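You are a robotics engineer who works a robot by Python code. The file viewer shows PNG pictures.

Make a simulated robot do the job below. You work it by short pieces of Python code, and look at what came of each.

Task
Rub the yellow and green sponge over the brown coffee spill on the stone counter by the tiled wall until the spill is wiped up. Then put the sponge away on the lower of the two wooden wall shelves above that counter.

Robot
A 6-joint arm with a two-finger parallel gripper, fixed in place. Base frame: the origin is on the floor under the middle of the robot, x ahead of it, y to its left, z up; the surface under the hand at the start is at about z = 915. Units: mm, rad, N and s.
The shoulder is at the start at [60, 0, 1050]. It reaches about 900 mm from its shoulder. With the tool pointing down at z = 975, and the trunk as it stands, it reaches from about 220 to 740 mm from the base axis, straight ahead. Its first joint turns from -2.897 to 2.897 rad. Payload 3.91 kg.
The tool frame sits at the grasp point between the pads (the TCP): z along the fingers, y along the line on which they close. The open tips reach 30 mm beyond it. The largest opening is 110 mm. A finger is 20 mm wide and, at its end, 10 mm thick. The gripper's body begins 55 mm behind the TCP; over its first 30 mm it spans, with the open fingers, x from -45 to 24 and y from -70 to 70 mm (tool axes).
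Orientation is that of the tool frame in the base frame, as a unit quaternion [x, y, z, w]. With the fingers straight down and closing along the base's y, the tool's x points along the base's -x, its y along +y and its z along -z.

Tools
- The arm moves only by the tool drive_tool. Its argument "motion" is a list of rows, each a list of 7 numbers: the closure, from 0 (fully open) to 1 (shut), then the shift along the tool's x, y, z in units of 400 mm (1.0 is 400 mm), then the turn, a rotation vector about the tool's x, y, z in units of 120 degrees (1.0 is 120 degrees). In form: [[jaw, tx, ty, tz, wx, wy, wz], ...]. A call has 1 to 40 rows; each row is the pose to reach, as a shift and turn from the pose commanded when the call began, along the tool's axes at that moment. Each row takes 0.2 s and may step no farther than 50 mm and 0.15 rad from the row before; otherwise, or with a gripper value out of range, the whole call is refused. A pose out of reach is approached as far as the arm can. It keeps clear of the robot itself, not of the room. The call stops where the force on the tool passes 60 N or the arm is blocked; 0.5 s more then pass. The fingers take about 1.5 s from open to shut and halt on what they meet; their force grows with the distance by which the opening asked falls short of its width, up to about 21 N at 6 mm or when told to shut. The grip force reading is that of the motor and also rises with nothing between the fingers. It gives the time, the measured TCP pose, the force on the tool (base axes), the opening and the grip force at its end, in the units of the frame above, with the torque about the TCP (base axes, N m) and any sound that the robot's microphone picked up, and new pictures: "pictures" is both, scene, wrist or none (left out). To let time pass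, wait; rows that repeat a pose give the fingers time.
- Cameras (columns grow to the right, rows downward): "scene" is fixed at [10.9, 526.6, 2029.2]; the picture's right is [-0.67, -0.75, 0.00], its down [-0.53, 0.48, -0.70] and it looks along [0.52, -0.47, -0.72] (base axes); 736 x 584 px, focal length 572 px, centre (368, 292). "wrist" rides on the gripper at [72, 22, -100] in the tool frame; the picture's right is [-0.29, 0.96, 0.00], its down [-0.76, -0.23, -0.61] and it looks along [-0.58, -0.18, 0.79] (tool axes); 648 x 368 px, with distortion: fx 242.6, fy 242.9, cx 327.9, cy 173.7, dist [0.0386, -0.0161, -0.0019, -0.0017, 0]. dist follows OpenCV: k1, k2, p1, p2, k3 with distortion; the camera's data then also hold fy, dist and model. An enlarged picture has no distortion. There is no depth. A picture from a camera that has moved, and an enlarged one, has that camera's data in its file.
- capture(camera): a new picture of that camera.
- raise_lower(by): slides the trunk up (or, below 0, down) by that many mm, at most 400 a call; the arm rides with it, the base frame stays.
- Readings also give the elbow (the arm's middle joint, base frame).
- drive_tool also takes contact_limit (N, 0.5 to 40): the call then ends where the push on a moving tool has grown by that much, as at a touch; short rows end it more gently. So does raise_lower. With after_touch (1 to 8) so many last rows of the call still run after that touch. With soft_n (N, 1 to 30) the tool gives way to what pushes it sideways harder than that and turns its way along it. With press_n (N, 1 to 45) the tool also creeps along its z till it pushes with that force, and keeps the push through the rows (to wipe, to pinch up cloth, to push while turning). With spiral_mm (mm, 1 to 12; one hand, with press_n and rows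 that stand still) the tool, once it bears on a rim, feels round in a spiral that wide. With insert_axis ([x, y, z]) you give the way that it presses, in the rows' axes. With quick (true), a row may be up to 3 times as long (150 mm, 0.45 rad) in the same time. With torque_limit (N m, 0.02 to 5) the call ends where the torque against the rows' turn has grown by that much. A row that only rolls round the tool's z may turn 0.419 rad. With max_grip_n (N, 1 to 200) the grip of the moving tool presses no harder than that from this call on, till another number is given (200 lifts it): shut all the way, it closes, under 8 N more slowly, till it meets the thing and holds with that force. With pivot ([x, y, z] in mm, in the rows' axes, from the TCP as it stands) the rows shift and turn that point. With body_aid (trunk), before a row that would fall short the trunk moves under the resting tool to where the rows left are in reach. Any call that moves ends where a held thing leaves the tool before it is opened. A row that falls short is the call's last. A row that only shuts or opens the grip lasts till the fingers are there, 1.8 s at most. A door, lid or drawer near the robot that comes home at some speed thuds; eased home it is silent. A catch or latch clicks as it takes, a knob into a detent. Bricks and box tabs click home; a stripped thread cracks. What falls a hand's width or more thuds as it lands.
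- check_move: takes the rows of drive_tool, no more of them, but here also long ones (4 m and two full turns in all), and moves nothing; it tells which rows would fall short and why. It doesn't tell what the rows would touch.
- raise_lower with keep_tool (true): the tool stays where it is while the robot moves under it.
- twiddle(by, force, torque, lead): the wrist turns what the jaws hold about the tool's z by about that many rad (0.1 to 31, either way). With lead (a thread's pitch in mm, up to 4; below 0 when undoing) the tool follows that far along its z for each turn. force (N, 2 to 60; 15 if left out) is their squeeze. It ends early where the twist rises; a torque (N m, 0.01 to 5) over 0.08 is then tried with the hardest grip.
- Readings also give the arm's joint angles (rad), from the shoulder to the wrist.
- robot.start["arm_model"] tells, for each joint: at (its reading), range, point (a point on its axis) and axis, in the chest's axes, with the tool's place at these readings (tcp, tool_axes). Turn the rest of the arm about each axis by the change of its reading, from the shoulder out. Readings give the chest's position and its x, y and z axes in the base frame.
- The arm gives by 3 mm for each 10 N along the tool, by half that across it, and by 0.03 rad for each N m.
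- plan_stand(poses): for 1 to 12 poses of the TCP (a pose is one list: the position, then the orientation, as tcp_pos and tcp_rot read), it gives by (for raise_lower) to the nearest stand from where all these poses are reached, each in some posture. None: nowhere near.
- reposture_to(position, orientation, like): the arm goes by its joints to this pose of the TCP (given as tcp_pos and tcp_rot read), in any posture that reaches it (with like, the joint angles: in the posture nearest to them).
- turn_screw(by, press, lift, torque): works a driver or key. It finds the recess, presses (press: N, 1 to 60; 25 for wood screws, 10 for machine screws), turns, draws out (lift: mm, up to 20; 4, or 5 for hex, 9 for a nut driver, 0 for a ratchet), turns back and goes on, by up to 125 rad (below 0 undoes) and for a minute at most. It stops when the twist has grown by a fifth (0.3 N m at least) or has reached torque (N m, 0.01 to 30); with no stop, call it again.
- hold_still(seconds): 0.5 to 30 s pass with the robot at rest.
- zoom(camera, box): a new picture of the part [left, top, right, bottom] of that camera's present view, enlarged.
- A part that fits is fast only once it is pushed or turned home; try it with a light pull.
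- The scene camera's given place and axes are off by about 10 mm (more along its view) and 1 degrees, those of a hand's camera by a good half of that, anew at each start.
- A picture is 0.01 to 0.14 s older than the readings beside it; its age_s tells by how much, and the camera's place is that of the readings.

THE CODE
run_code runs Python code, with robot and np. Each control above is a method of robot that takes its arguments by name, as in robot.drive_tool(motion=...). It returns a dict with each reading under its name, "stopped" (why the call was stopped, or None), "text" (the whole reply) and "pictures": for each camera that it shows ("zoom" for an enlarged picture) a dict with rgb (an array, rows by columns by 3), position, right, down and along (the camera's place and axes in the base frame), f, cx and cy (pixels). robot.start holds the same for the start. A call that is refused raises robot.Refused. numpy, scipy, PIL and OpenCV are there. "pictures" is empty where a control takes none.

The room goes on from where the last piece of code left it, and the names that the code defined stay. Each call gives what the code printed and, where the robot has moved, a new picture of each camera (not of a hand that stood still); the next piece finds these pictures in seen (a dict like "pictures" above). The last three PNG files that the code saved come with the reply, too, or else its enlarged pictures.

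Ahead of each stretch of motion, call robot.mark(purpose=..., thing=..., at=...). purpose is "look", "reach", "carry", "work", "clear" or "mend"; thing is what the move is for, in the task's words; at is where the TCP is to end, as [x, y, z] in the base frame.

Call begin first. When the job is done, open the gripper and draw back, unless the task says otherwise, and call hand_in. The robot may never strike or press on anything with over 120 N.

Request:
begin()

```text
The code runs in /workdir/runs/start0.
time: 0.0
tcp_pos: [432.3, -79.6, 1233.1]
tcp_rot: [-0.001, 1.0, 0.0, 0.0]
contact_force: [0.6, 0.2, -0.6]
wrist_torque: [-0.03, 0.01, 0.0]
finger_gap: 110.1
gripper_force: 0.1
joint angles: [0.213, 0.201, 0.0, 1.206, 0.0, 1.737, -0.213]
elbow: [100.4, -7.8, 1412.9]
trunk travel left (down, up): [-490.0, 100.0]
chest position: [1.8, 0.8, 1050.4]
chest axes: [[1.0, 0.0, -0.0004], [0.0, 1.0, -0.0003], [0.0004, 0.0003, 1.0]]
at 0 s; pictures: scene, wrist
```

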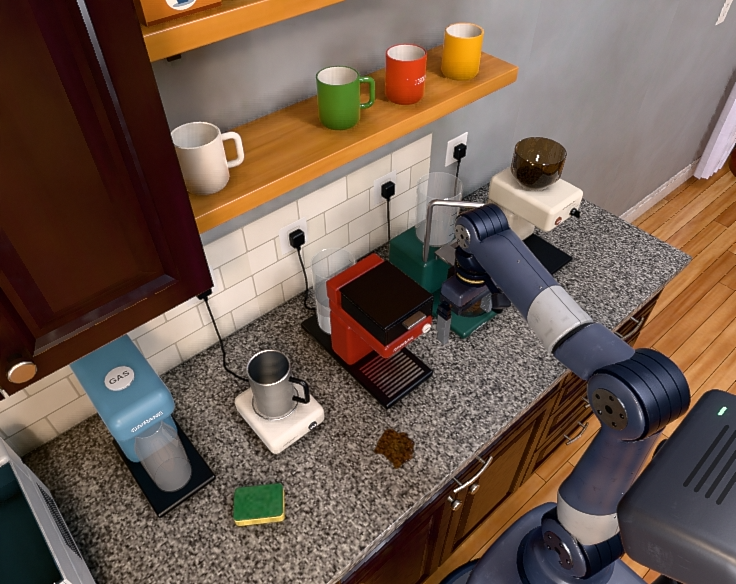

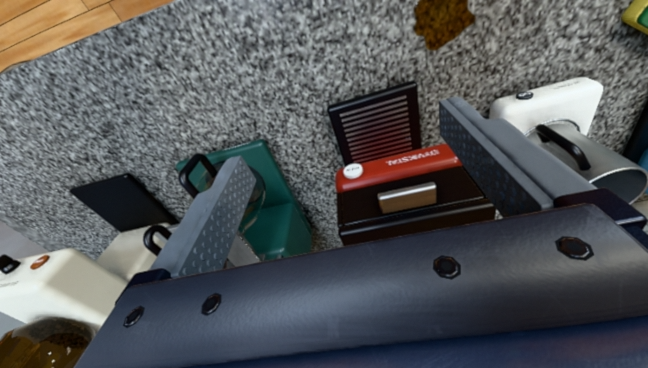

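```python
import numpy as np, cv2
from PIL import Image
st=robot.start
print(st.keys())
print(st['arm_model'])
for k,p in st['pictures'].items():
    print(k,{a:b for a,b in p.items() if a!='rgb'})
z1=robot.zoom(camera='scene',box=[210,455,310,545])
z2=robot.zoom(camera='scene',box=[345,405,445,490])
z3=robot.zoom(camera='scene',box=[130,0,530,260])
for z in (z1,z2,z3):
    print({a:b for a,b in z['pictures']['zoom'].items() if a!='rgb'}, z['pictures']['zoom']['rgb'].shape)
```

```text
dict_keys(['stopped', 'text', 'time', 'tcp_pos', 'tcp_rot', 'contact_force', 'wrist_torque', 'finger_gap', 'gripper_force', 'joint angles', 'elbow', 'trunk travel left (down, up)', 'chest position', 'chest axes', 'pictures', 'arm_model'])
{'at': [0.21223, 0.20019, 0.0, 1.2055, 0.0, 1.7359, -0.21223], 'range': [[-2.86234, 2.86234], [-1.46608, 2.05949], [0.0, 0.0], [0.03491, 2.6529], [-2.86234, 2.86234], [-2.00713, 2.00713], [-3.00197, 3.00197]], 'point': [[59.7, -0.3, -165.4], [59.6, -0.3, 0.2], [80.8, -4.9, 107.2], [101.5, -9.5, 362.9], [210.0, -32.9, 351.0], [430.3, -80.4, 388.6], [430.3, -80.3, 318.6]], 'axis': [[0.0004, 0.0003, -1.0], [0.2107, 0.9776, 0.0004], [0.0, 0.0, 0.0], [0.2107, 0.9776, 0.0004], [0.9642, -0.2078, 0.1647], [0.2107, 0.9776, 0.0003], [0.0003, 0.0002, -1.0]], 'slides': [False, False, False, False, False, False, False], 'tcp': [430.3, -80.3, 183.6], 'tool_axes': [[-1.0, 0.0001, -0.0003], [0.0001, 1.0, 0.0002], [0.0003, 0.0002, -1.0]]}
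scene {'position': array([  10.9,  526.6, 2029.2]), 'right': array([-0.6662, -0.7458,  0.    ]), 'down': array([-0.5333,  0.4764, -0.699 ]), 'along': array([ 0.5213, -0.4657, -0.7151]), 'f': 572.2, 'cx': 368.0, 'cy': 292.0, 'age_s': 0.089}
wrist {'position': array([ 360.4,  -59.2, 1332.3]), 'right': array([ 0.2907,  0.9569, -0.0012]), 'down': array([ 0.7603, -0.2302,  0.6074]), 'along': array([ 0.5809, -0.1775, -0.7944]), 'f': 242.6, 'cx': 327.9, 'cy': 173.7, 'fy': 242.9, 'dist': array([ 0.0386, -0.0161, -0.0019, -0.0017,  0.    ]), 'model': 'radial', 'age_s': 0.063}
{'position': array([  10.9,  526.6, 2029.2]), 'right': array([-0.6662, -0.7458,  0.    ]), 'down': array([-0.5333,  0.4764, -0.699 ]), 'along': array([ 0.5213, -0.4657, -0.7151]), 'f': 3712.8, 'cx': 1068.8, 'cy': -1057.7, 'age_s': 0.089} (584, 736, 3)
{'position': array([  10.9,  526.6, 2029.2]), 'right': array([-0.6662, -0.7458,  0.    ]), 'down': array([-0.5333,  0.4764, -0.699 ]), 'along': array([ 0.5213, -0.4657, -0.7151]), 'f': 3931.2, 'cx': 182.5, 'cy': -776.4, 'age_s': 0.089} (584, 736, 3)
{'position': array([  10.9,  526.6, 2029.2]), 'right': array([-0.6662, -0.7458,  0.    ]), 'down': array([-0.5333,  0.4764, -0.699 ]), 'along': array([ 0.5213, -0.4657, -0.7151]), 'f': 1052.8, 'cx': 437.9, 'cy': 537.3, 'age_s': 0.089} (584, 736, 3)
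at 0 s; pictures: 002_zoom.png, 003_zoom.png, 004_zoom.png
```

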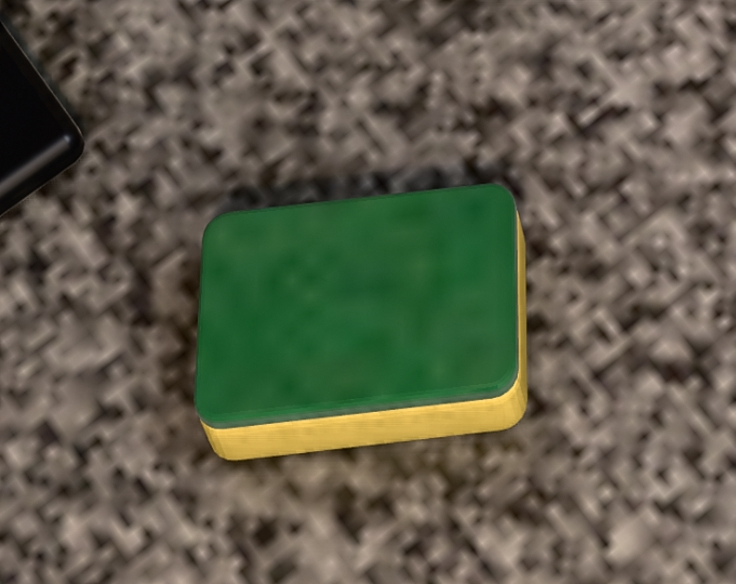

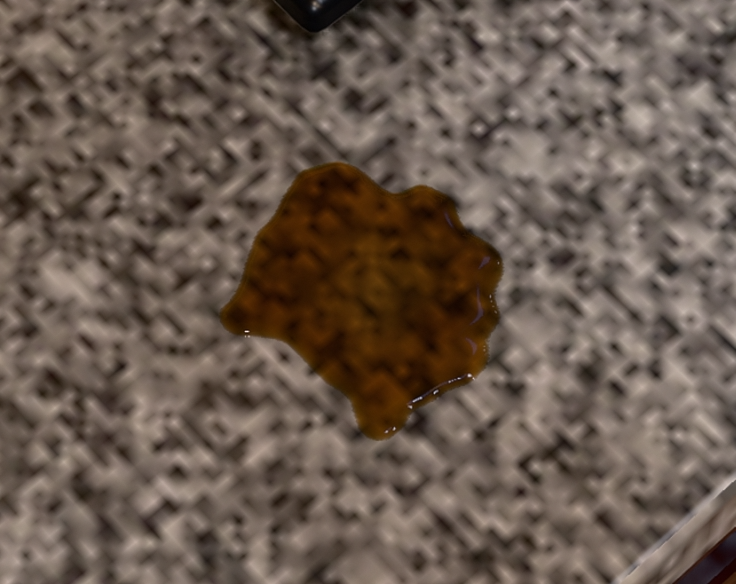

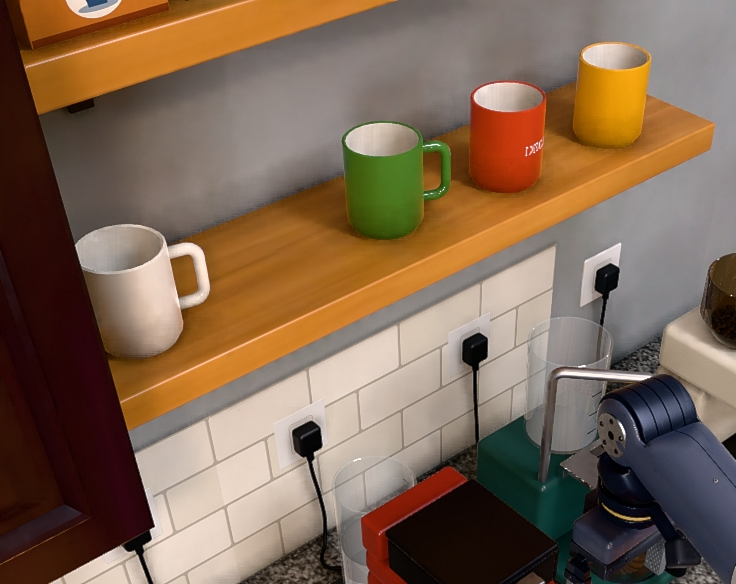

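```python
from scipy.spatial.transform import Rotation as Rot
def ray(p,u,v):
    if 'dist' in p and p.get('dist') is not None:
        K=np.array([[p['f'],0,p['cx']],[0,p.get('fy',p['f']),p['cy']],[0,0,1]])
        x,y=cv2.undistortPoints(np.array([[[u,v]]],float),K,np.array(p['dist'],float))[0,0]
    else:
        x=(u-p['cx'])/p['f'];y=(v-p['cy'])/p['f']
    d=np.array(p['along'])+x*np.array(p['right'])+y*np.array(p['down'])
    return np.array(p['position'],float),d/np.linalg.norm(d)
def hit(p,u,v,val,ax=2):
    o,d=ray(p,u,v);return o+d*(val-o[ax])/d[ax]
def proj(p,P):
    P=np.atleast_2d(np.array(P,float))-p['position']
    c=np.stack([P@p['right'],P@p['down'],P@p['along']],1)
    x=c[:,0]/c[:,2];y=c[:,1]/c[:,2]
    if p.get('dist') is not None:
        k1,k2,p1,p2,k3=p['dist'];r2=x*x+y*y
        f=1+k1*r2+k2*r2*r2
        x,y=x*f+2*p1*x*y+p2*(r2+2*x*x),y*f+p1*(r2+2*y*y)+2*p2*x*y
        bad=r2>3.2
        x[bad]=1e3
    x[c[:,2]<=0]=1e3
    return np.stack([x*p['f']+p['cx'],y*p.get('fy',p['f'])+p['cy']],1)
def tri(*obs):
    A=np.zeros((3,3));b=np.zeros(3);R=[]
    for p,u,v in obs:
        o,d=ray(p,u,v);M=np.eye(3)-np.outer(d,d);A+=M;b+=M@o;R.append((o,M))
    X=np.linalg.solve(A,b);return X,[float(np.linalg.norm(M@(X-o))) for o,M in R]
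def ortho(p,xr,yr,z,s=1.5):
    # up = +x , left = +y
    xs=np.arange(xr[1],xr[0],-1/s);ys=np.arange(yr[1],yr[0],-1/s)
    X,Y=np.meshgrid(xs,ys,indexing='ij')
    uv=proj(p,np.stack([X.ravel(),Y.ravel(),np.full(X.size,z)],1)).astype(np.float32)
    im=cv2.remap(np.ascontiguousarray(p['rgb']),uv[:,0].reshape(X.shape),uv[:,1].reshape(X.shape),cv2.INTER_LINEAR)
    return im
def grid(im,xr,yr,s,step=50):
    im=im.copy()
    for x in range(int(np.ceil(xr[0]/step))*step,xr[1],step):
        r=int((xr[1]-x)*s);cv2.line(im,(0,r),(im.shape[1],r),(0,255,255),1);cv2.putText(im,str(x),(2,r-2),0,0.45,(255,255,0),1)
    for y in range(int(np.ceil(yr[0]/step))*step,yr[1],step):
        c=int((yr[1]-y)*s);cv2.line(im,(c,0),(c,im.shape[0]),(0,255,255),1);cv2.putText(im,str(y),(c+2,12),0,0.45,(255,255,0),1)
    return im
np.set_printoptions(precision=1,suppress=True)
S=st['pictures']['scene'];W=st['pictures']['wrist']
Z1=z1['pictures']['zoom'];Z2=z2['pictures']['zoom'];Z3=z3['pictures']['zoom']
for zz in (940,945):
    c=[hit(Z1,u,v,zz) for u,v in [(204,214),(516,180),(520,388),(194,424)]]
    print(c,np.mean(c,0),[np.linalg.norm(c[i]-c[(i+1)%4]) for i in range(4)])
print('bottom',hit(Z1,232,461,915),hit(Z1,505,430,915))
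print('spill',[hit(Z2,u,v,915) for u,v in [(220,318),(335,163),(430,186),(500,262),(480,372),(380,440),(365,295)]])
print('wrist spill',hit(W,443,18,915),hit(W,433,50,915))
print(tri((S,387,409),(W,416,82)),tri((S,433,373),(W,327,107)))
xr=(200,900);yr=(-300,600)
Image.fromarray(grid(ortho(S,xr,yr,915,1.2),xr,yr,1.2)).save('a.png')
Image.fromarray(grid(ortho(W,xr,yr,915,1.2),xr,yr,1.2)).save('b.png')
```

```text
[array([574.4, 379.6, 940. ]), array([519.5, 301.6, 940. ]), array([465.6, 339.1, 940. ]), array([520.9, 417.2, 940. ])] [520.1 359.4 940. ] [np.float64(95.38457453825802), np.float64(65.67230745065493), np.float64(95.7056274974014), np.float64(65.37188617893833)]
[array([571.8, 380.3, 945. ]), array([517.2, 302.6, 945. ]), array([463.5, 340. , 945. ]), array([518.5, 417.7, 945. ])] [517.7 360.1 945. ] [np.float64(94.94670924933838), np.float64(65.37083707124503), np.float64(95.26628840679635), np.float64(65.07179489093376)]
bottom [515.5 412.2 915. ] [468.6 345.7 915. ]
spill [array([459.8, 109.9, 915. ]), array([475.7,  45.6, 915. ]), array([449.4,  28.7, 915. ]), array([415.4,  31.1, 915. ]), array([392.8,  62.4, 915. ]), array([397.1, 101. , 915. ]), array([435.4,  70.8, 915. ])]
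wrist spill [445.1  87.6 915. ] [483.4  72.6 915. ]
(array([504.4,  33.7, 954.2]), [4.318796755355777, 4.318796755355615]) (array([ 498.4, -104.5,  965.9]), [3.700098574515721, 3.7000985745158625])
at 0 s; pictures: a.png, b.png
```

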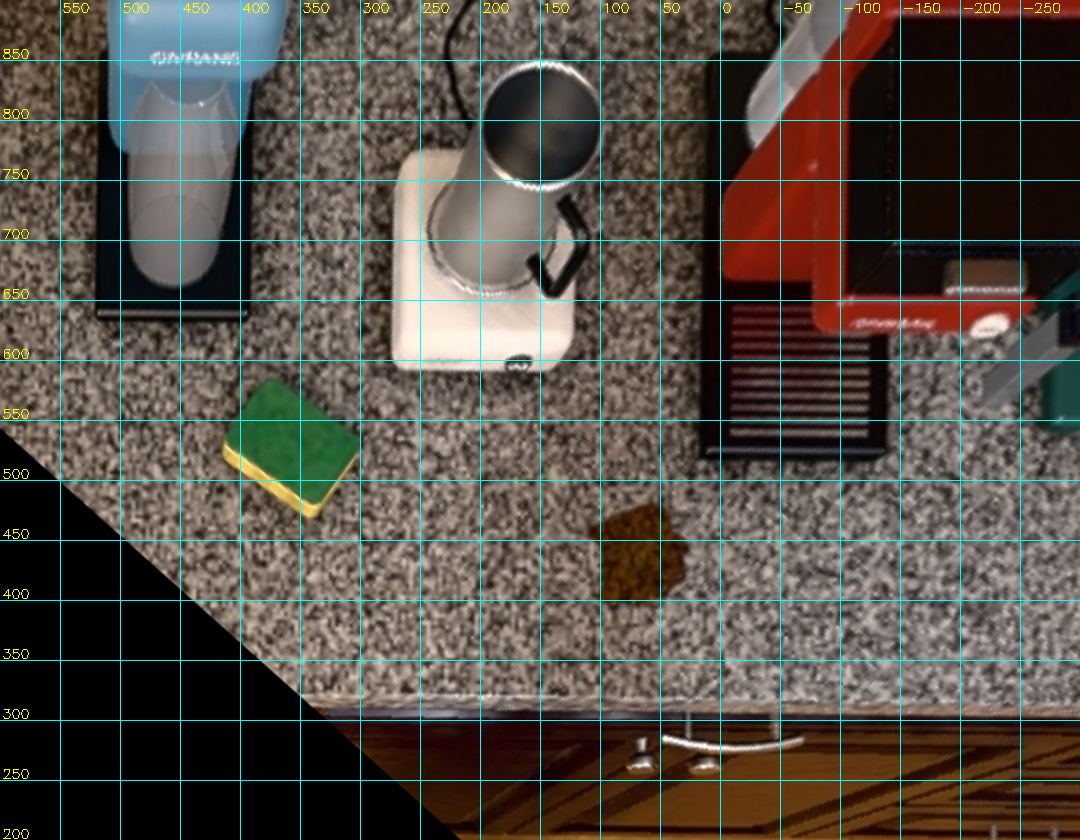

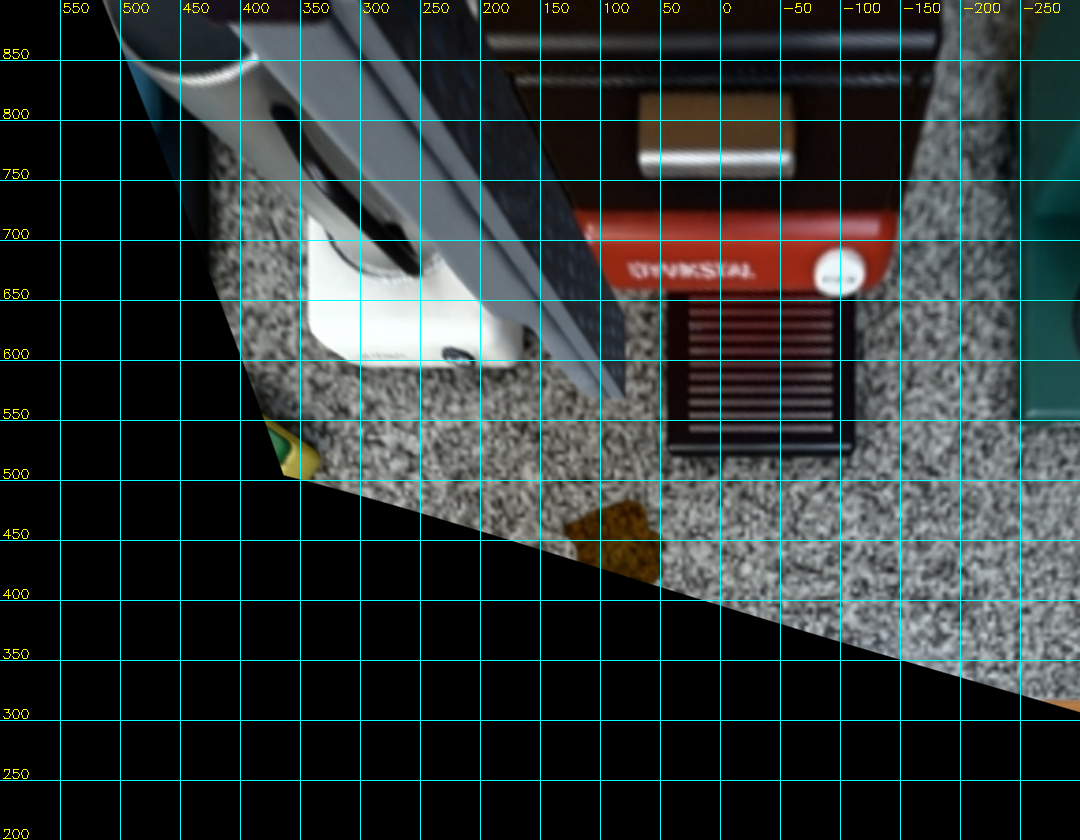

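```python
z4=robot.zoom(camera='scene',box=[410,230,540,360])
z5=robot.zoom(camera='scene',box=[400,10,540,130])
z6=robot.zoom(camera='scene',box=[110,0,410,330])
Z4,Z5,Z6=[z['pictures']['zoom'] for z in (z4,z5,z6)]
T0=np.array(st['tcp_pos'])
print(proj(Z4,[T0+[0,60,-30],T0+[0,-60,-30],T0+[0,0,135],T0+[0,0,205]]))
print('wall',[hit(S,u,v,915) for u,v in [(25,455),(180,364),(245,325),(300,293),(375,250),(480,187)]])
print('edge',[hit(S,u,v,915) for u,v in [(340,575),(450,478),(560,378),(690,258)]])
```

```text
[[193.  501.8]
 [383.  359.5]
 [339.2 142.9]
 [363.7  -0.4]]
wall [array([947.8, 669.3, 915. ]), array([944.8, 303.6, 915. ]), array([945.7, 116.7, 915. ]), array([943.5, -58.6, 915. ]), array([ 937.9, -329.1,  915. ]), array([ 938.9, -800.8,  915. ])]
edge [array([315.6, 323.3, 915. ]), array([309.4,  32.7, 915. ]), array([ 306.5, -348.8,  915. ]), array([ 305.5, -984.8,  915. ])]
at 0 s; pictures: 005_zoom.png, 006_zoom.png, 007_zoom.png
```

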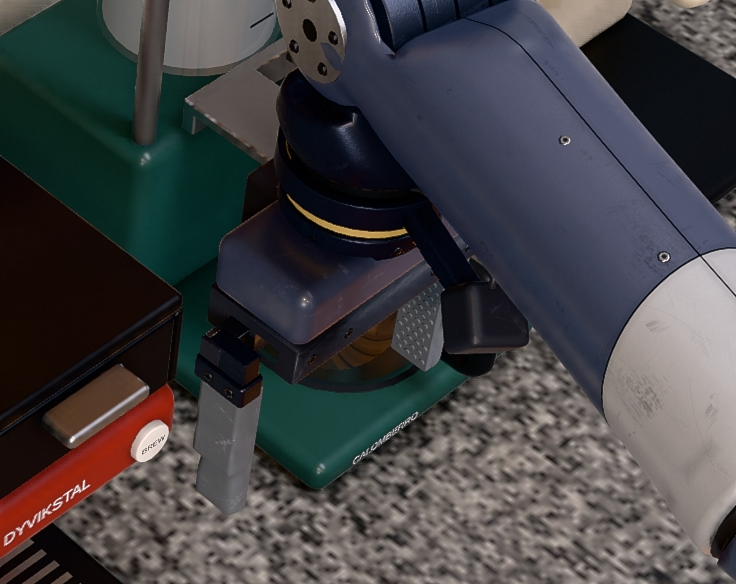

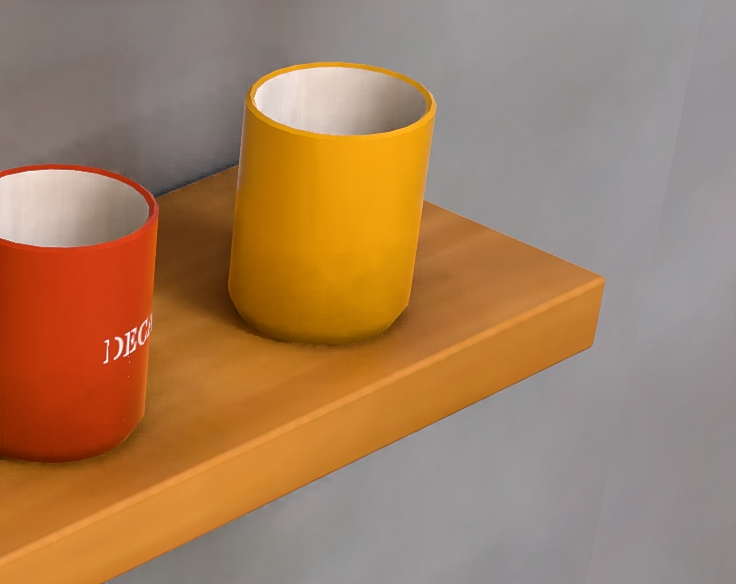

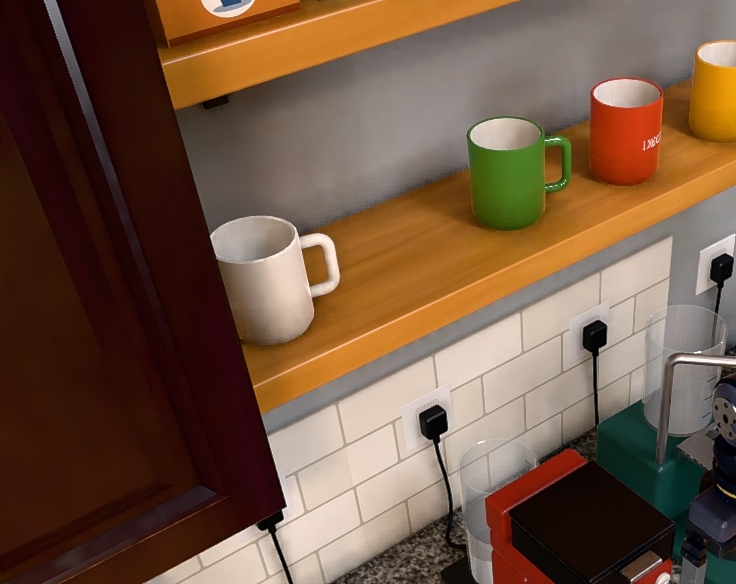

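```python
def corr(p,rv,dt=(0,0,0)):
    q=dict(p);R=Rot.from_rotvec(rv)
    for k in('right','down','along'):q[k]=R.apply(np.array(p[k],float))
    q['position']=np.array(p['position'])+dt
    return q
from scipy.optimize import least_squares
def res(x):
    rv=x[:3]/1000;dt=x[3:6]
    r=list(x[:3]/12)+list(dt/8)
    r+=list(((proj(corr(Z4,rv,dt),[T0+[0,60,-30],T0+[0,-60,-30]])-[[223,500],[419,356]])/4).ravel())
    s=corr(S,rv,dt)
    e=[hit(s,u,v,915)[0] for u,v in [(340,575),(690,258)]]
    r.append((e[0]-e[1])/6)
    a=hit(corr(Z2,rv,dt),335,163,915)-hit(W,433,50,915);r+=list(a[:2]/6)
    return np.array(r)
sol=least_squares(res,np.zeros(6));print(sol.x,sol.fun)
rv,dt=sol.x[:3]/1000,sol.x[3:]
C=lambda p:corr(p,rv,dt)
print('wall',[hit(C(S),u,v,915) for u,v in [(25,455),(180,364),(245,325),(300,293),(375,250),(480,187)]])
c=[hit(C(Z1),u,v,945) for u,v in [(204,214),(516,180),(520,388),(194,424)]];print(c,np.mean(c,0))
print('spill',[hit(C(Z2),u,v,915) for u,v in [(220,318),(335,163),(430,186),(500,262),(480,372),(380,440),(365,295)]])
for wx in (945,955,965):
    b=[hit(C(Z6),u,v,wx,0) for u,v in [(345,216),(465,171),(575,127),(680,84)]]
    h=np.mean([q[2] for q in b]);print(wx,b)
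    f=[hit(C(Z6),u,v,h) for u,v in [(254,386),(500,270),(735,160)]];print(' front',f,hit(C(Z5),604,279,h))
    fx=np.mean([q[0] for q in f])
    print(' under',hit(C(Z6),262,413,fx,0),'upper',hit(C(Z6),175,109,fx,0),hit(C(Z6),163,65,fx,0),hit(C(Z6),510,0,fx,0))
    print(' mugs',hit(C(Z6),277,320,h),hit(C(Z6),509,210,h))
print('cab',[hit(C(S),213,286,x,0) for x in (550,600,630,650)])
```

```text
[ 8.8 -2.5  9.8  0.4  0.4  3.7] [ 0.7 -0.2  0.8  0.   0.1  0.5  0.9 -0.5 -0.5 -0.   0.1  0.1 -2.1]
wall [array([955.7, 689.8, 915. ]), array([953.6, 322.2, 915. ]), array([954.9, 135.2, 915. ]), array([953.2, -39.7, 915. ]), array([ 948.3, -308.7,  915. ]), array([ 950.4, -774.9,  915. ])]
[array([578.3, 395.3, 945. ]), array([523.9, 317. , 945. ]), array([469.7, 353.8, 945. ]), array([524.6, 432.3, 945. ])] [524.1 374.6 945. ]
spill [array([467.5, 124.1, 915. ]), array([483.9,  60.2, 915. ]), array([457.7,  43. , 915. ]), array([423.5,  45.2, 915. ]), array([400.7,  76.2, 915. ]), array([404.7, 114.7, 915. ]), array([443.3,  84.9, 915. ])]
945 [array([ 945. ,   33.2, 1457.4]), array([ 945. , -135. , 1453.2]), array([ 945. , -311.3, 1452.4]), array([ 945. , -503. , 1452.9])]
 front [array([ 747.6,  259.3, 1453.9]), array([ 747.9,  -29.8, 1453.9]), array([ 746.8, -392.9, 1453.9])] [ 743.5 -561.2 1453.9]
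 under [ 747.4  259.  1421.9] upper [ 747.4  259.4 1711.1] [ 747.4  259.1 1742.6] [ 747.4  -57.3 1713. ]
 mugs [ 824.9  190.3 1453.9] [ 837.4 -115.  1453.9]
955 [array([ 955. ,   27.9, 1451.2]), array([ 955. , -142.1, 1446.9]), array([ 955. , -320.3, 1446.1]), array([ 955. , -514. , 1446.7])]
 front [array([ 755.5,  256.4, 1447.7]), array([ 755.8,  -35.7, 1447.7]), array([ 754.7, -402.8, 1447.7])] [ 751.4 -572.9 1447.7]
 under [ 755.3  256.2 1415.3] upper [ 755.3  256.6 1707.6] [ 755.3  256.2 1739.5] [ 755.3  -63.5 1709.5]
 mugs [ 833.6  186.7 1447.7] [ 846.2 -121.9 1447.7]
965 [array([ 965. ,   22.6, 1445. ]), array([ 965. , -149.2, 1440.7]), array([ 965. , -329.3, 1439.9]), array([ 965. , -525. , 1440.5])]
 front [array([ 763.4,  253.5, 1441.5]), array([ 763.6,  -41.7, 1441.5]), array([ 762.6, -412.6, 1441.5])] [ 759.2 -584.5 1441.5]
 under [ 763.2  253.3 1408.8] upper [ 763.2  253.7 1704.2] [ 763.2  253.3 1736.4] [ 763.2  -69.8 1706.1]
 mugs [ 842.3  183.1 1441.5] [ 855.1 -128.7 1441.5]
cab [array([ 550. ,  333.6, 1496.8]), array([ 600. ,  315.7, 1447. ]), array([ 630. ,  304.9, 1417.2]), array([ 650. ,  297.7, 1397.3])]
at 0 s; pictures: none, as the robot has not moved
```

```python
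am=st['arm_model'];chest0=np.array(st['chest position'])
q0=np.array(am['at']);PT=np.array(am['point']);AX=np.array(am['axis']);RG=np.array(am['range'])
act=[0,1,3,4,5,6]
def fk(q,dz=0,pts=False):
    R=np.eye(3);t=np.zeros(3);P={}
    for i in act:
        P[i]=R@PT[i]+t+chest0+[0,0,dz]
        Ri=Rot.from_rotvec(AX[i]/np.linalg.norm(AX[i])*(q[i]-q0[i])).as_matrix()
        t=t+R@(PT[i]-Ri@PT[i]);R=R@Ri
    p=R@np.array(am['tcp'])+t+chest0+[0,0,dz];M=R@np.array(am['tool_axes']).T
    return (p,M,P) if pts else (p,M)
def ik(p,R,qs,dz=0):
    def f(x):
        q=np.zeros(7);q[act]=x;pp,M=fk(q,dz)
        return np.r_[pp-p,200*(Rot.from_matrix(M)*R.inv()).as_rotvec(),0.05*(x-np.array(qs)[act])]
    s=least_squares(f,np.array(qs)[act]);q=np.zeros(7);q[act]=s.x
    return q,np.linalg.norm(s.fun[:6])
def ori(head,tilt):
    h,t=np.radians([head,tilt]);f=np.array([np.cos(h),np.sin(h),0]);u=np.array([0,0,1.])
    z=f*np.sin(t)-u*np.cos(t);x=f*np.cos(t)+u*np.sin(t)
    return Rot.from_matrix(np.stack([x,np.cross(z,x),z],1))
cmd=[np.array(st['tcp_pos'],float),Rot.from_quat(st['tcp_rot'])]
def rows(poses,jaw,base=None):
    p0,R0=base or cmd
    jaw=np.broadcast_to(jaw,(len(poses),))
    return [[float(j)]+list(map(float,R0.inv().apply(np.array(p)-p0)/400))+list(map(float,(R0.inv()*R).as_rotvec()/np.radians(120))) for (p,R),j in zip(poses,jaw)]
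def ease(n,a=0.2):
    v=np.minimum(1,np.minimum((np.arange(n)+1)/(a*n+1),(n-np.arange(n))/(a*n+1)));return np.cumsum(v)/v.sum()
def slerp(R0,R1,s):return R0*Rot.from_rotvec((R0.inv()*R1).as_rotvec()*s)
def sim(poses,q,dz=0,every=2):
    with np.printoptions(precision=2):
        for i,(p,R) in enumerate(poses):
            q,e=ik(np.array(p),R,q,dz);P=fk(q,dz,True)[2]
            if i%every==0 or i==len(poses)-1:print(i,np.round(p),q[act],round(e,1),'elb',np.round(P[3]),'wr',np.round(P[5]),'LIM' if np.any((q<RG[:,0])|(q>RG[:,1])) else '')
    return q
pre=np.array([490,327,1040.]);Rg=ori(55,60)
path=[(cmd[0]+(pre-cmd[0])*s,slerp(cmd[1],Rg,s)) for s in ease(21)]
q=sim(path,q0)
print(robot.check_move(motion=rows(path,0))['text'])
g=np.array([514,361,944.])
more=[(g,Rg),(g+[0,0,40],Rg),([470,220,985],ori(47,60)),([430,80,944],ori(40,60)),([390,40,944],ori(40,60)),([390,130,944],ori(40,60)),([450,130,944],ori(40,60))]
q=sim(more,q,every=1)
print(robot.check_move(motion=rows(path+more,0))['text'])
for hd in (0,10,15,20,25):
  for tl in (60,65,70):
    qq,e=ik(np.array([795,20,1490.]),ori(hd,tl),[0,.8,0,.4,.3,1,2.8],100)
    print(hd,tl,np.round(qq[act],2).tolist(),round(e,1),robot.plan_stand(poses=[[795,20,1490]+list(ori(hd,tl).as_quat())])['text'])
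```

```text
0 [ 433.  -75. 1231.] [ 0.21  0.2   1.21  0.01  1.74 -0.18] 0.0 elb [ 105.   -9. 1413.] wr [ 434.  -78. 1436.] 
2 [ 436.  -52. 1220.] [ 0.18  0.22  1.22  0.07  1.74 -0.03] 0.0 elb [ 112.   -9. 1412.] wr [ 444.  -68. 1424.] 
4 [ 442.  -10. 1200.] [0.13 0.25 1.26 0.2  1.72 0.22] 0.0 elb [ 122.   -8. 1411.] wr [ 456.  -52. 1400.] 
6 [ 449.   39. 1177.] [0.08 0.27 1.33 0.35 1.64 0.49] 0.0 elb [ 130.   -5. 1409.] wr [ 463.  -33. 1368.] 
8 [ 456.   87. 1154.] [0.03 0.28 1.42 0.5  1.5  0.73] 0.0 elb [ 135.   -2. 1408.] wr [ 463.  -12. 1333.] 
10 [ 463.  136. 1131.] [-0.03  0.3   1.53  0.66  1.32  0.93] 0.0 elb [ 139.    3. 1408.] wr [ 456.   14. 1295.] 
12 [ 470.  184. 1108.] [-0.12  0.31  1.63  0.84  1.1   1.08] 0.0 elb [ 144.   10. 1406.] wr [ 444.   45. 1256.] 
14 [ 477.  233. 1085.] [-0.22  0.34  1.73  1.06  0.85  1.18] 0.0 elb [ 153.   21. 1403.] wr [ 427.   83. 1216.] 
16 [ 483.  280. 1062.] [-0.36  0.4   1.79  1.38  0.61  1.17] 0.0 elb [ 168.   40. 1398.] wr [ 407.  129. 1178.] 
18 [ 488.  313. 1047.] [-0.46  0.45  1.81  1.73  0.47  1.04] 0.0 elb [ 180.   59. 1391.] wr [ 394.  165. 1153.] 
20 [ 490.  327. 1040.] [-0.51  0.48  1.81  1.92  0.42  0.95] 0.0 elb [ 185.   69. 1387.] wr [ 388.  182. 1142.] 
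every row is in reach
0 [514. 361. 944.] [-0.55  0.77  1.72  2.34  0.5   0.53] 0.0 elb [ 260.  122. 1332.] wr [ 412.  216. 1046.] 
1 [514. 361. 984.] [-0.55  0.68  1.72  2.18  0.43  0.7 ] 0.0 elb [ 236.  107. 1353.] wr [ 412.  216. 1086.] 
2 [470 220 985] [-0.3   0.49  2.08  2.27  0.6   0.5 ] 0.0 elb [ 199.   43. 1386.] wr [ 349.   90. 1087.] 
3 [430  80 944] [0.15 0.55 2.29 2.13 0.87 0.29] 0.0 elb [ 225.  -24. 1376.] wr [ 294.  -34. 1046.] 
4 [390  40 944] [0.37 0.53 2.38 1.94 0.95 0.25] 0.0 elb [ 208.  -57. 1380.] wr [ 254.  -74. 1046.] 
5 [390 130 944] [-0.08  0.52  2.42  2.44  0.89  0.15] 0.0 elb [ 215.   13. 1382.] wr [ 254.   16. 1046.] 
6 [450 130 944] [-0.06  0.57  2.24  2.33  0.79  0.28] 0.0 elb [ 232.   11. 1374.] wr [ 314.   16. 1046.] 
every row is in reach
0 60 [-0.04, 0.98, -0.17, -0.03, 1.26, 3.17] 5.8 by: None
0 65 [-0.04, 0.84, 0.14, -0.04, 1.03, 3.18] 0.0 by: None
0 70 [-0.04, 0.76, 0.35, -0.05, 0.81, 3.19] 0.0 by: None
10 60 [0.02, 0.99, -0.17, 0.17, 1.27, 2.99] 7.2 by: None
10 65 [0.02, 0.87, 0.1, 0.21, 1.06, 2.96] 0.0 by: None
10 70 [0.03, 0.77, 0.33, 0.25, 0.85, 2.9] 0.0 by: None
15 60 [0.05, 0.99, -0.17, 0.27, 1.27, 2.91] 9.4 by: None
15 65 [0.05, 0.91, 0.01, 0.31, 1.12, 2.87] 0.0 by: None
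15 70 [0.06, 0.79, 0.28, 0.38, 0.9, 2.78] 0.0 by: None
20 60 [0.07, 1.0, -0.17, 0.37, 1.28, 2.83] 12.5 by: None
20 65 [0.08, 1.0, -0.17, 0.41, 1.23, 2.81] 1.2 by: None
20 70 [0.08, 0.83, 0.22, 0.5, 0.97, 2.68] 0.0 by: None
25 60 [0.09, 1.0, -0.17, 0.46, 1.3, 2.75] 16.5 by: None
25 65 [0.1, 1.01, -0.17, 0.51, 1.25, 2.73] 5.6 by: None
25 70 [0.11, 0.89, 0.11, 0.59, 1.06, 2.62] 0.0 by: None
at 0 s; pictures: scene, wrist
```

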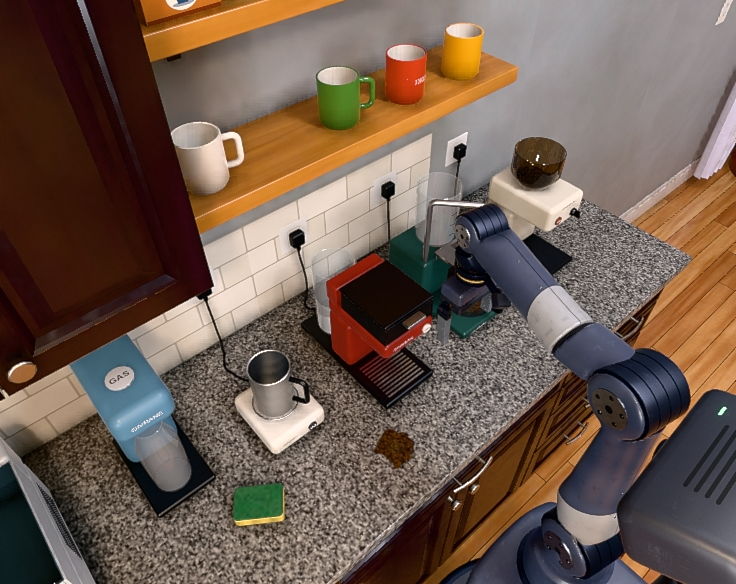

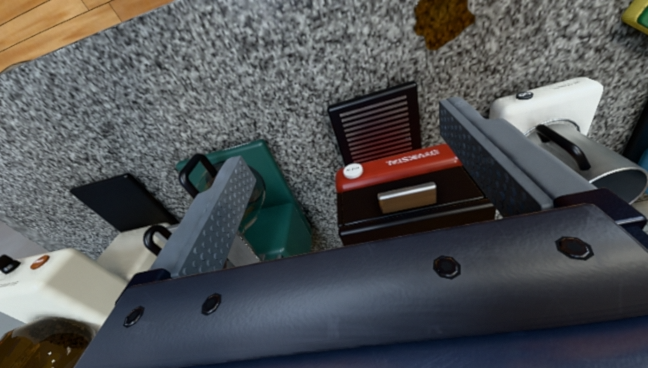

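```python
for x in (770,785,800):
  for z in (1475,1495):
    out=[]
    for tl in (60,65,70,75,80,90):
        qq,e=ik(np.array([x,20,z]),ori(12,tl),[0,.8,0,.4,.3,1,2.8],100)
        out.append((tl,round(float(qq[3]),2),robot.plan_stand(poses=[[x,20,z]+list(ori(12,tl).as_quat())])['text']))
    print(x,z,out)
# same pose relative to the shoulder as with the trunk up by 100
for x,z,tl in [(795,1475,65),(795,1490,65),(795,1490,70),(785,1475,65),(785,1475,62),(775,1475,60)]:
    pp=[path[10],path[-1],([430,80,944],ori(40,60)),([480,80,1200],ori(30,65)),([650,20,z-80],ori(15,tl)),([x,20,z-100],ori(12,tl))]
    print(x,z,tl,robot.check_move(motion=rows(pp,0))['text'])
```

```text
770 1475 [(60, 0.28, 'by: None'), (65, 0.45, 'by: None'), (70, 0.58, 'by: None'), (75, 0.69, 'by: None'), (80, 0.77, 'by: None'), (90, 0.91, 'by: None')]
770 1495 [(60, 0.07, 'by: None'), (65, 0.33, 'by: None'), (70, 0.48, 'by: None'), (75, 0.6, 'by: None'), (80, 0.7, 'by: None'), (90, 0.84, 'by: None')]
785 1475 [(60, 0.09, 'by: None'), (65, 0.33, 'by: None'), (70, 0.48, 'by: None'), (75, 0.6, 'by: None'), (80, 0.69, 'by: None'), (90, 0.83, 'by: None')]
785 1495 [(60, -0.17, 'by: None'), (65, 0.17, 'by: None'), (70, 0.37, 'by: None'), (75, 0.51, 'by: None'), (80, 0.61, 'by: None'), (90, 0.77, 'by: None')]
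800 1475 [(60, -0.17, 'by: None'), (65, 0.17, 'by: None'), (70, 0.37, 'by: None'), (75, 0.5, 'by: None'), (80, 0.61, 'by: None'), (90, 0.75, 'by: None')]
800 1495 [(60, -0.17, 'by: None'), (65, -0.17, 'by: None'), (70, 0.22, 'by: None'), (75, 0.39, 'by: None'), (80, 0.52, 'by: None'), (90, 0.68, 'by: None')]
795 1475 65 every row is in reach
795 1490 65 every row is in reach
795 1490 70 every row is in reach
785 1475 65 every row is in reach
785 1475 62 every row is in reach
775 1475 60 every row is in reach
at 0 s; pictures: scene, wrist
```

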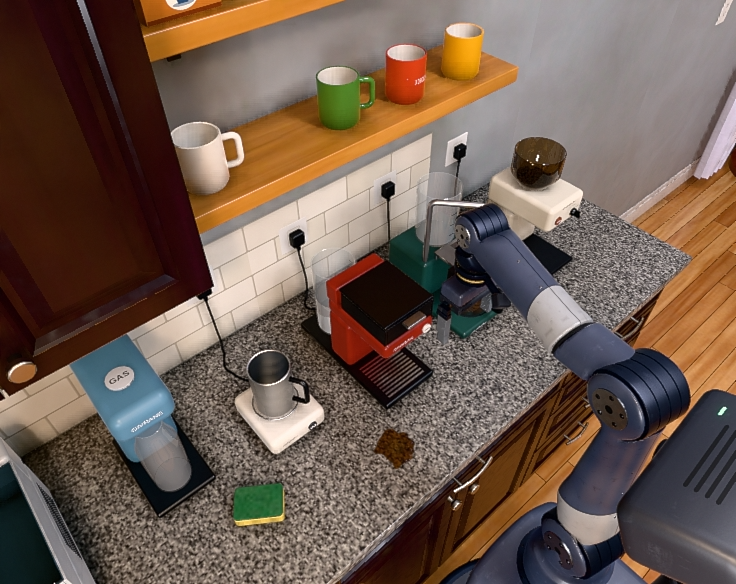

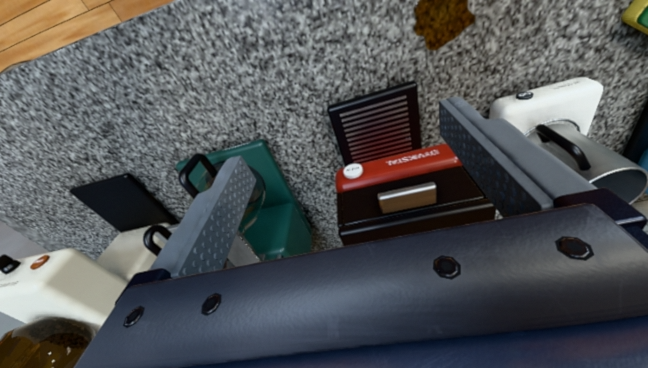

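```python
for x,z,tl in [(795,1475,65),(795,1490,70),(785,1475,62),(770,1475,80)]:
    pp=[path[10],path[-1],([430,80,944],ori(40,60)),([480,80,1200],ori(30,65)),([650,20,z],ori(15,tl)),([x,20,z],ori(12,tl))]
    print(x,z,tl,robot.check_move(motion=rows(pp,0))['text'])
for x in (800,810,820,830,850):
    z=1475;tl=65
    pp=[path[10],path[-1],([430,80,944],ori(40,60)),([480,80,1200],ori(30,65)),([650,20,z-80],ori(15,tl)),([x,20,z-100],ori(12,tl))]
    print(x,z,tl,robot.check_move(motion=rows(pp,0))['text'])
for x,z in [(700,1400),(750,1400),(770,1420),(770,1440),(770,1460),(770,1475)]:
    print(x,z,[robot.plan_stand(poses=[[x,20,z]+list(R.as_quat())])['text'] for R in (ori(12,70),ori(25,70),ori(0,70)*Rot.from_rotvec([0,0,np.pi]))])
```

```text
795 1475 65 would fall short: row 6 (row 6: joint 3 at its end (1 is at the shoulder); short by 80.0 mm and 0.035 rad; no clear posture reaches the last pose from here; with body_aid the robot looks for a place from which the rows are in reach)
795 1490 70 would fall short: row 6 (row 6: joint 3 at its end (1 is at the shoulder); short by 71.0 mm and 0.017 rad; no clear posture reaches the last pose from here; with body_aid the robot looks for a place from which the rows are in reach)
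785 1475 62 would fall short: row 6 (row 6: joint 3 at its end (1 is at the shoulder); short by 84.0 mm and 0.035 rad; no clear posture reaches the last pose from here; with body_aid the robot looks for a place from which the rows are in reach)
770 1475 80 every row is in reach
800 1475 65 every row is in reach
810 1475 65 would fall short: row 6 (row 6: joint 3 at its end (1 is at the shoulder); short by 4.0 mm and 0.0 rad; the last pose is in reach with the trunk moved by 50.0 mm; with body_aid the robot looks for a place from which the rows are in reach)
820 1475 65 would fall short: row 6 (row 6: joint 3 at its end (1 is at the shoulder); short by 15.0 mm and 0.0 rad; the last pose is in reach with the trunk moved by 50.0 mm; with body_aid the robot looks for a place from which the rows are in reach)
830 1475 65 would fall short: row 6 (row 6: joint 3 at its end (1 is at the shoulder); short by 26.0 mm and 0.0 rad; the last pose is in reach with the trunk moved by 50.0 mm; with body_aid the robot looks for a place from which the rows are in reach)
850 1475 65 would fall short: row 6 (row 6: joint 3 at its end (1 is at the shoulder); short by 48.0 mm and 0.017 rad; no clear posture reaches the last pose from here; with body_aid the robot looks for a place from which the rows are in reach)
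700 1400 ['by: 0.0', 'by: 0.0', 'by: 0.0']
750 1400 ['by: 0.0', 'by: None', 'by: 0.0']
770 1420 ['by: None', 'by: None', 'by: None']
770 1440 ['by: None', 'by: None', 'by: None']
770 1460 ['by: None', 'by: None', 'by: None']
770 1475 ['by: None', 'by: None', 'by: None']
at 0 s; pictures: scene, wrist
```

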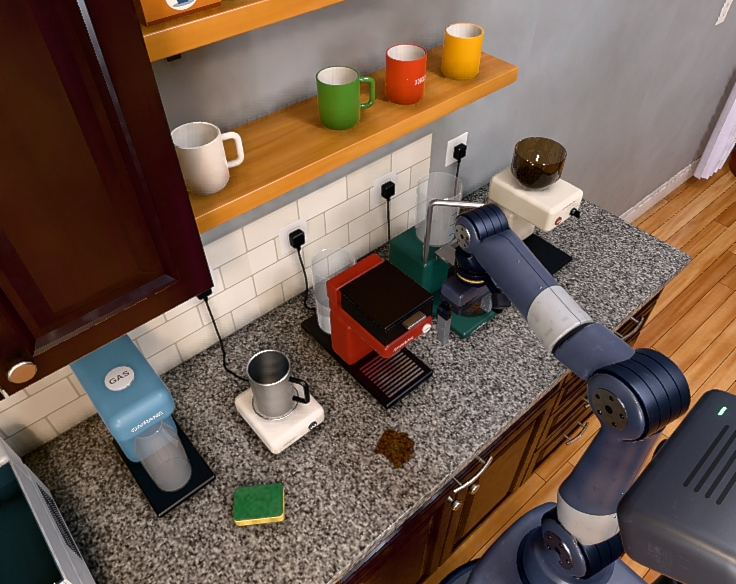

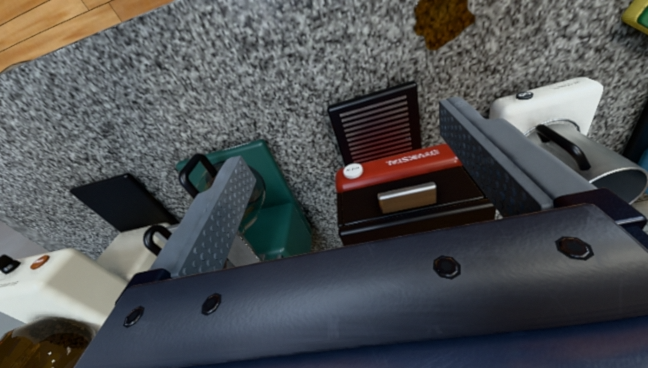

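```python
def go(poses,jaw,**kw):
    r=robot.drive_tool(motion=rows(poses,jaw),**kw)
    if r['stopped'] is None and 'press_n' not in kw:
        cmd[0]=np.array(poses[-1][0],float);cmd[1]=poses[-1][1]
    else:
        cmd[0]=np.array(r['tcp_pos'],float);cmd[1]=Rot.from_quat(r['tcp_rot'])
    print(r['text']);return r
def bez(P,s):
    P=[np.array(p,float) for p in P]
    while len(P)>1:P=[a+(b-a)*s for a,b in zip(P,P[1:])]
    return P[0]
TILT=64
Rg=ori(55,TILT);pre=np.array([494,337,1020.])
path=[(bez([cmd[0],[440,150,1170],pre],s),slerp(cmd[1],Rg,s)) for s in ease(21)]
print(robot.check_move(motion=rows(path,0))['text'])
robot.mark(purpose='reach',thing='yellow and green sponge',at=[511,361,944])
r=go(path,0,pictures='both')
P1=r['pictures']
```

```text
every row is in reach
time: 5.3
tcp_pos: [492.2, 336.0, 1021.4]
tcp_rot: [0.751, 0.394, 0.47, -0.243]
contact_force: [1.3, 0.2, 1.2]
wrist_torque: [-0.02, 0.0, 0.0]
finger_gap: 110.1
gripper_force: 0.1
joint angles: [-0.515, 0.55, 0.0, 1.829, 2.203, 0.501, 0.665]
elbow: [201.3, 81.6, 1377.9]
joints allow a turn about the tool's z of: [2.269, -3.665]
trunk travel left (down, up): [-490.0, 100.0]
chest position: [0.7, 1.4, 1049.5]
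chest axes: [[1.0, 0.0, -0.0006], [0.0, 1.0, -0.001], [0.0006, 0.001, 1.0]]
at 5 s; pictures: scene, wrist
```

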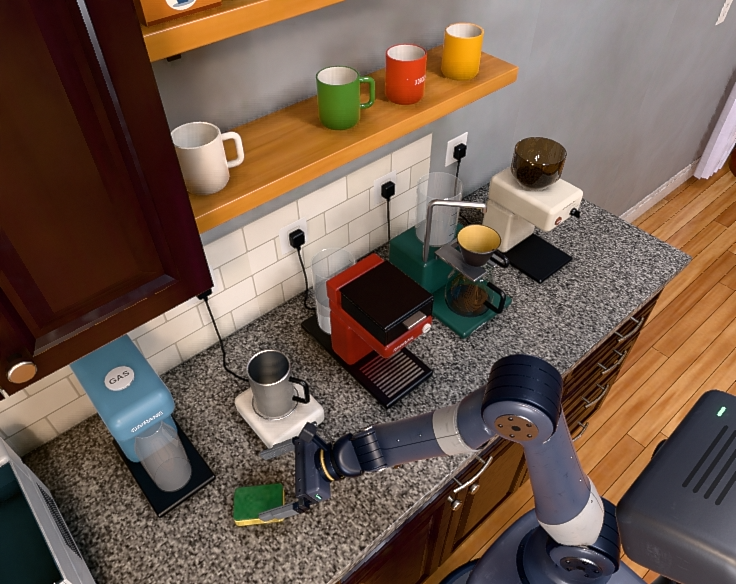

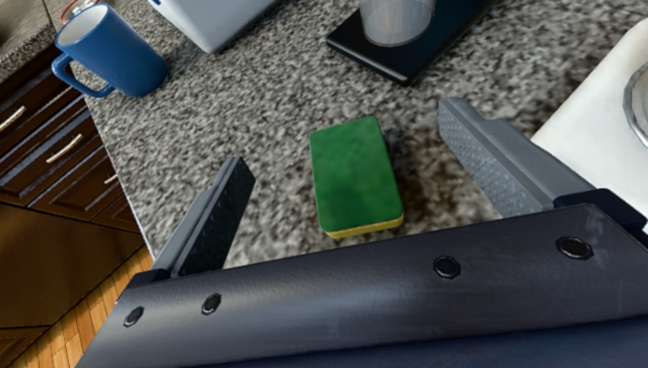

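```python
r1=r
Z7=robot.zoom(camera='wrist',box=[220,80,490,260])['pictures']['zoom']
Z8=robot.zoom(camera='scene',box=[220,405,390,540])['pictures']['zoom']
xr=(430,630);yr=(280,480)
Image.fromarray(grid(ortho(Z7,xr,yr,945,4),xr,yr,4,20)).save('a.png')
Image.fromarray(Z7['rgb']).save('b.png');Image.fromarray(Z8['rgb']).save('c.png')
def tool(r,P):return np.array(r['tcp_pos'])+Rot.from_quat(r['tcp_rot']).apply(P)
tips=[[10,55,30],[-10,55,30],[10,-55,30],[-10,-55,30]]
print(proj(Z7,tool(r1,tips)),proj(C(Z8),tool(r1,tips)))
```

```text
[[458.2  38.8]
 [463.3 104.7]
 [ 82.7 143.3]
 [113.9 194. ]] [[188.  230.8]
 [213.2 247.9]
 [184.2 473.2]
 [211.2 488.4]]
at 5 s; pictures: a.png, b.png, c.png
```

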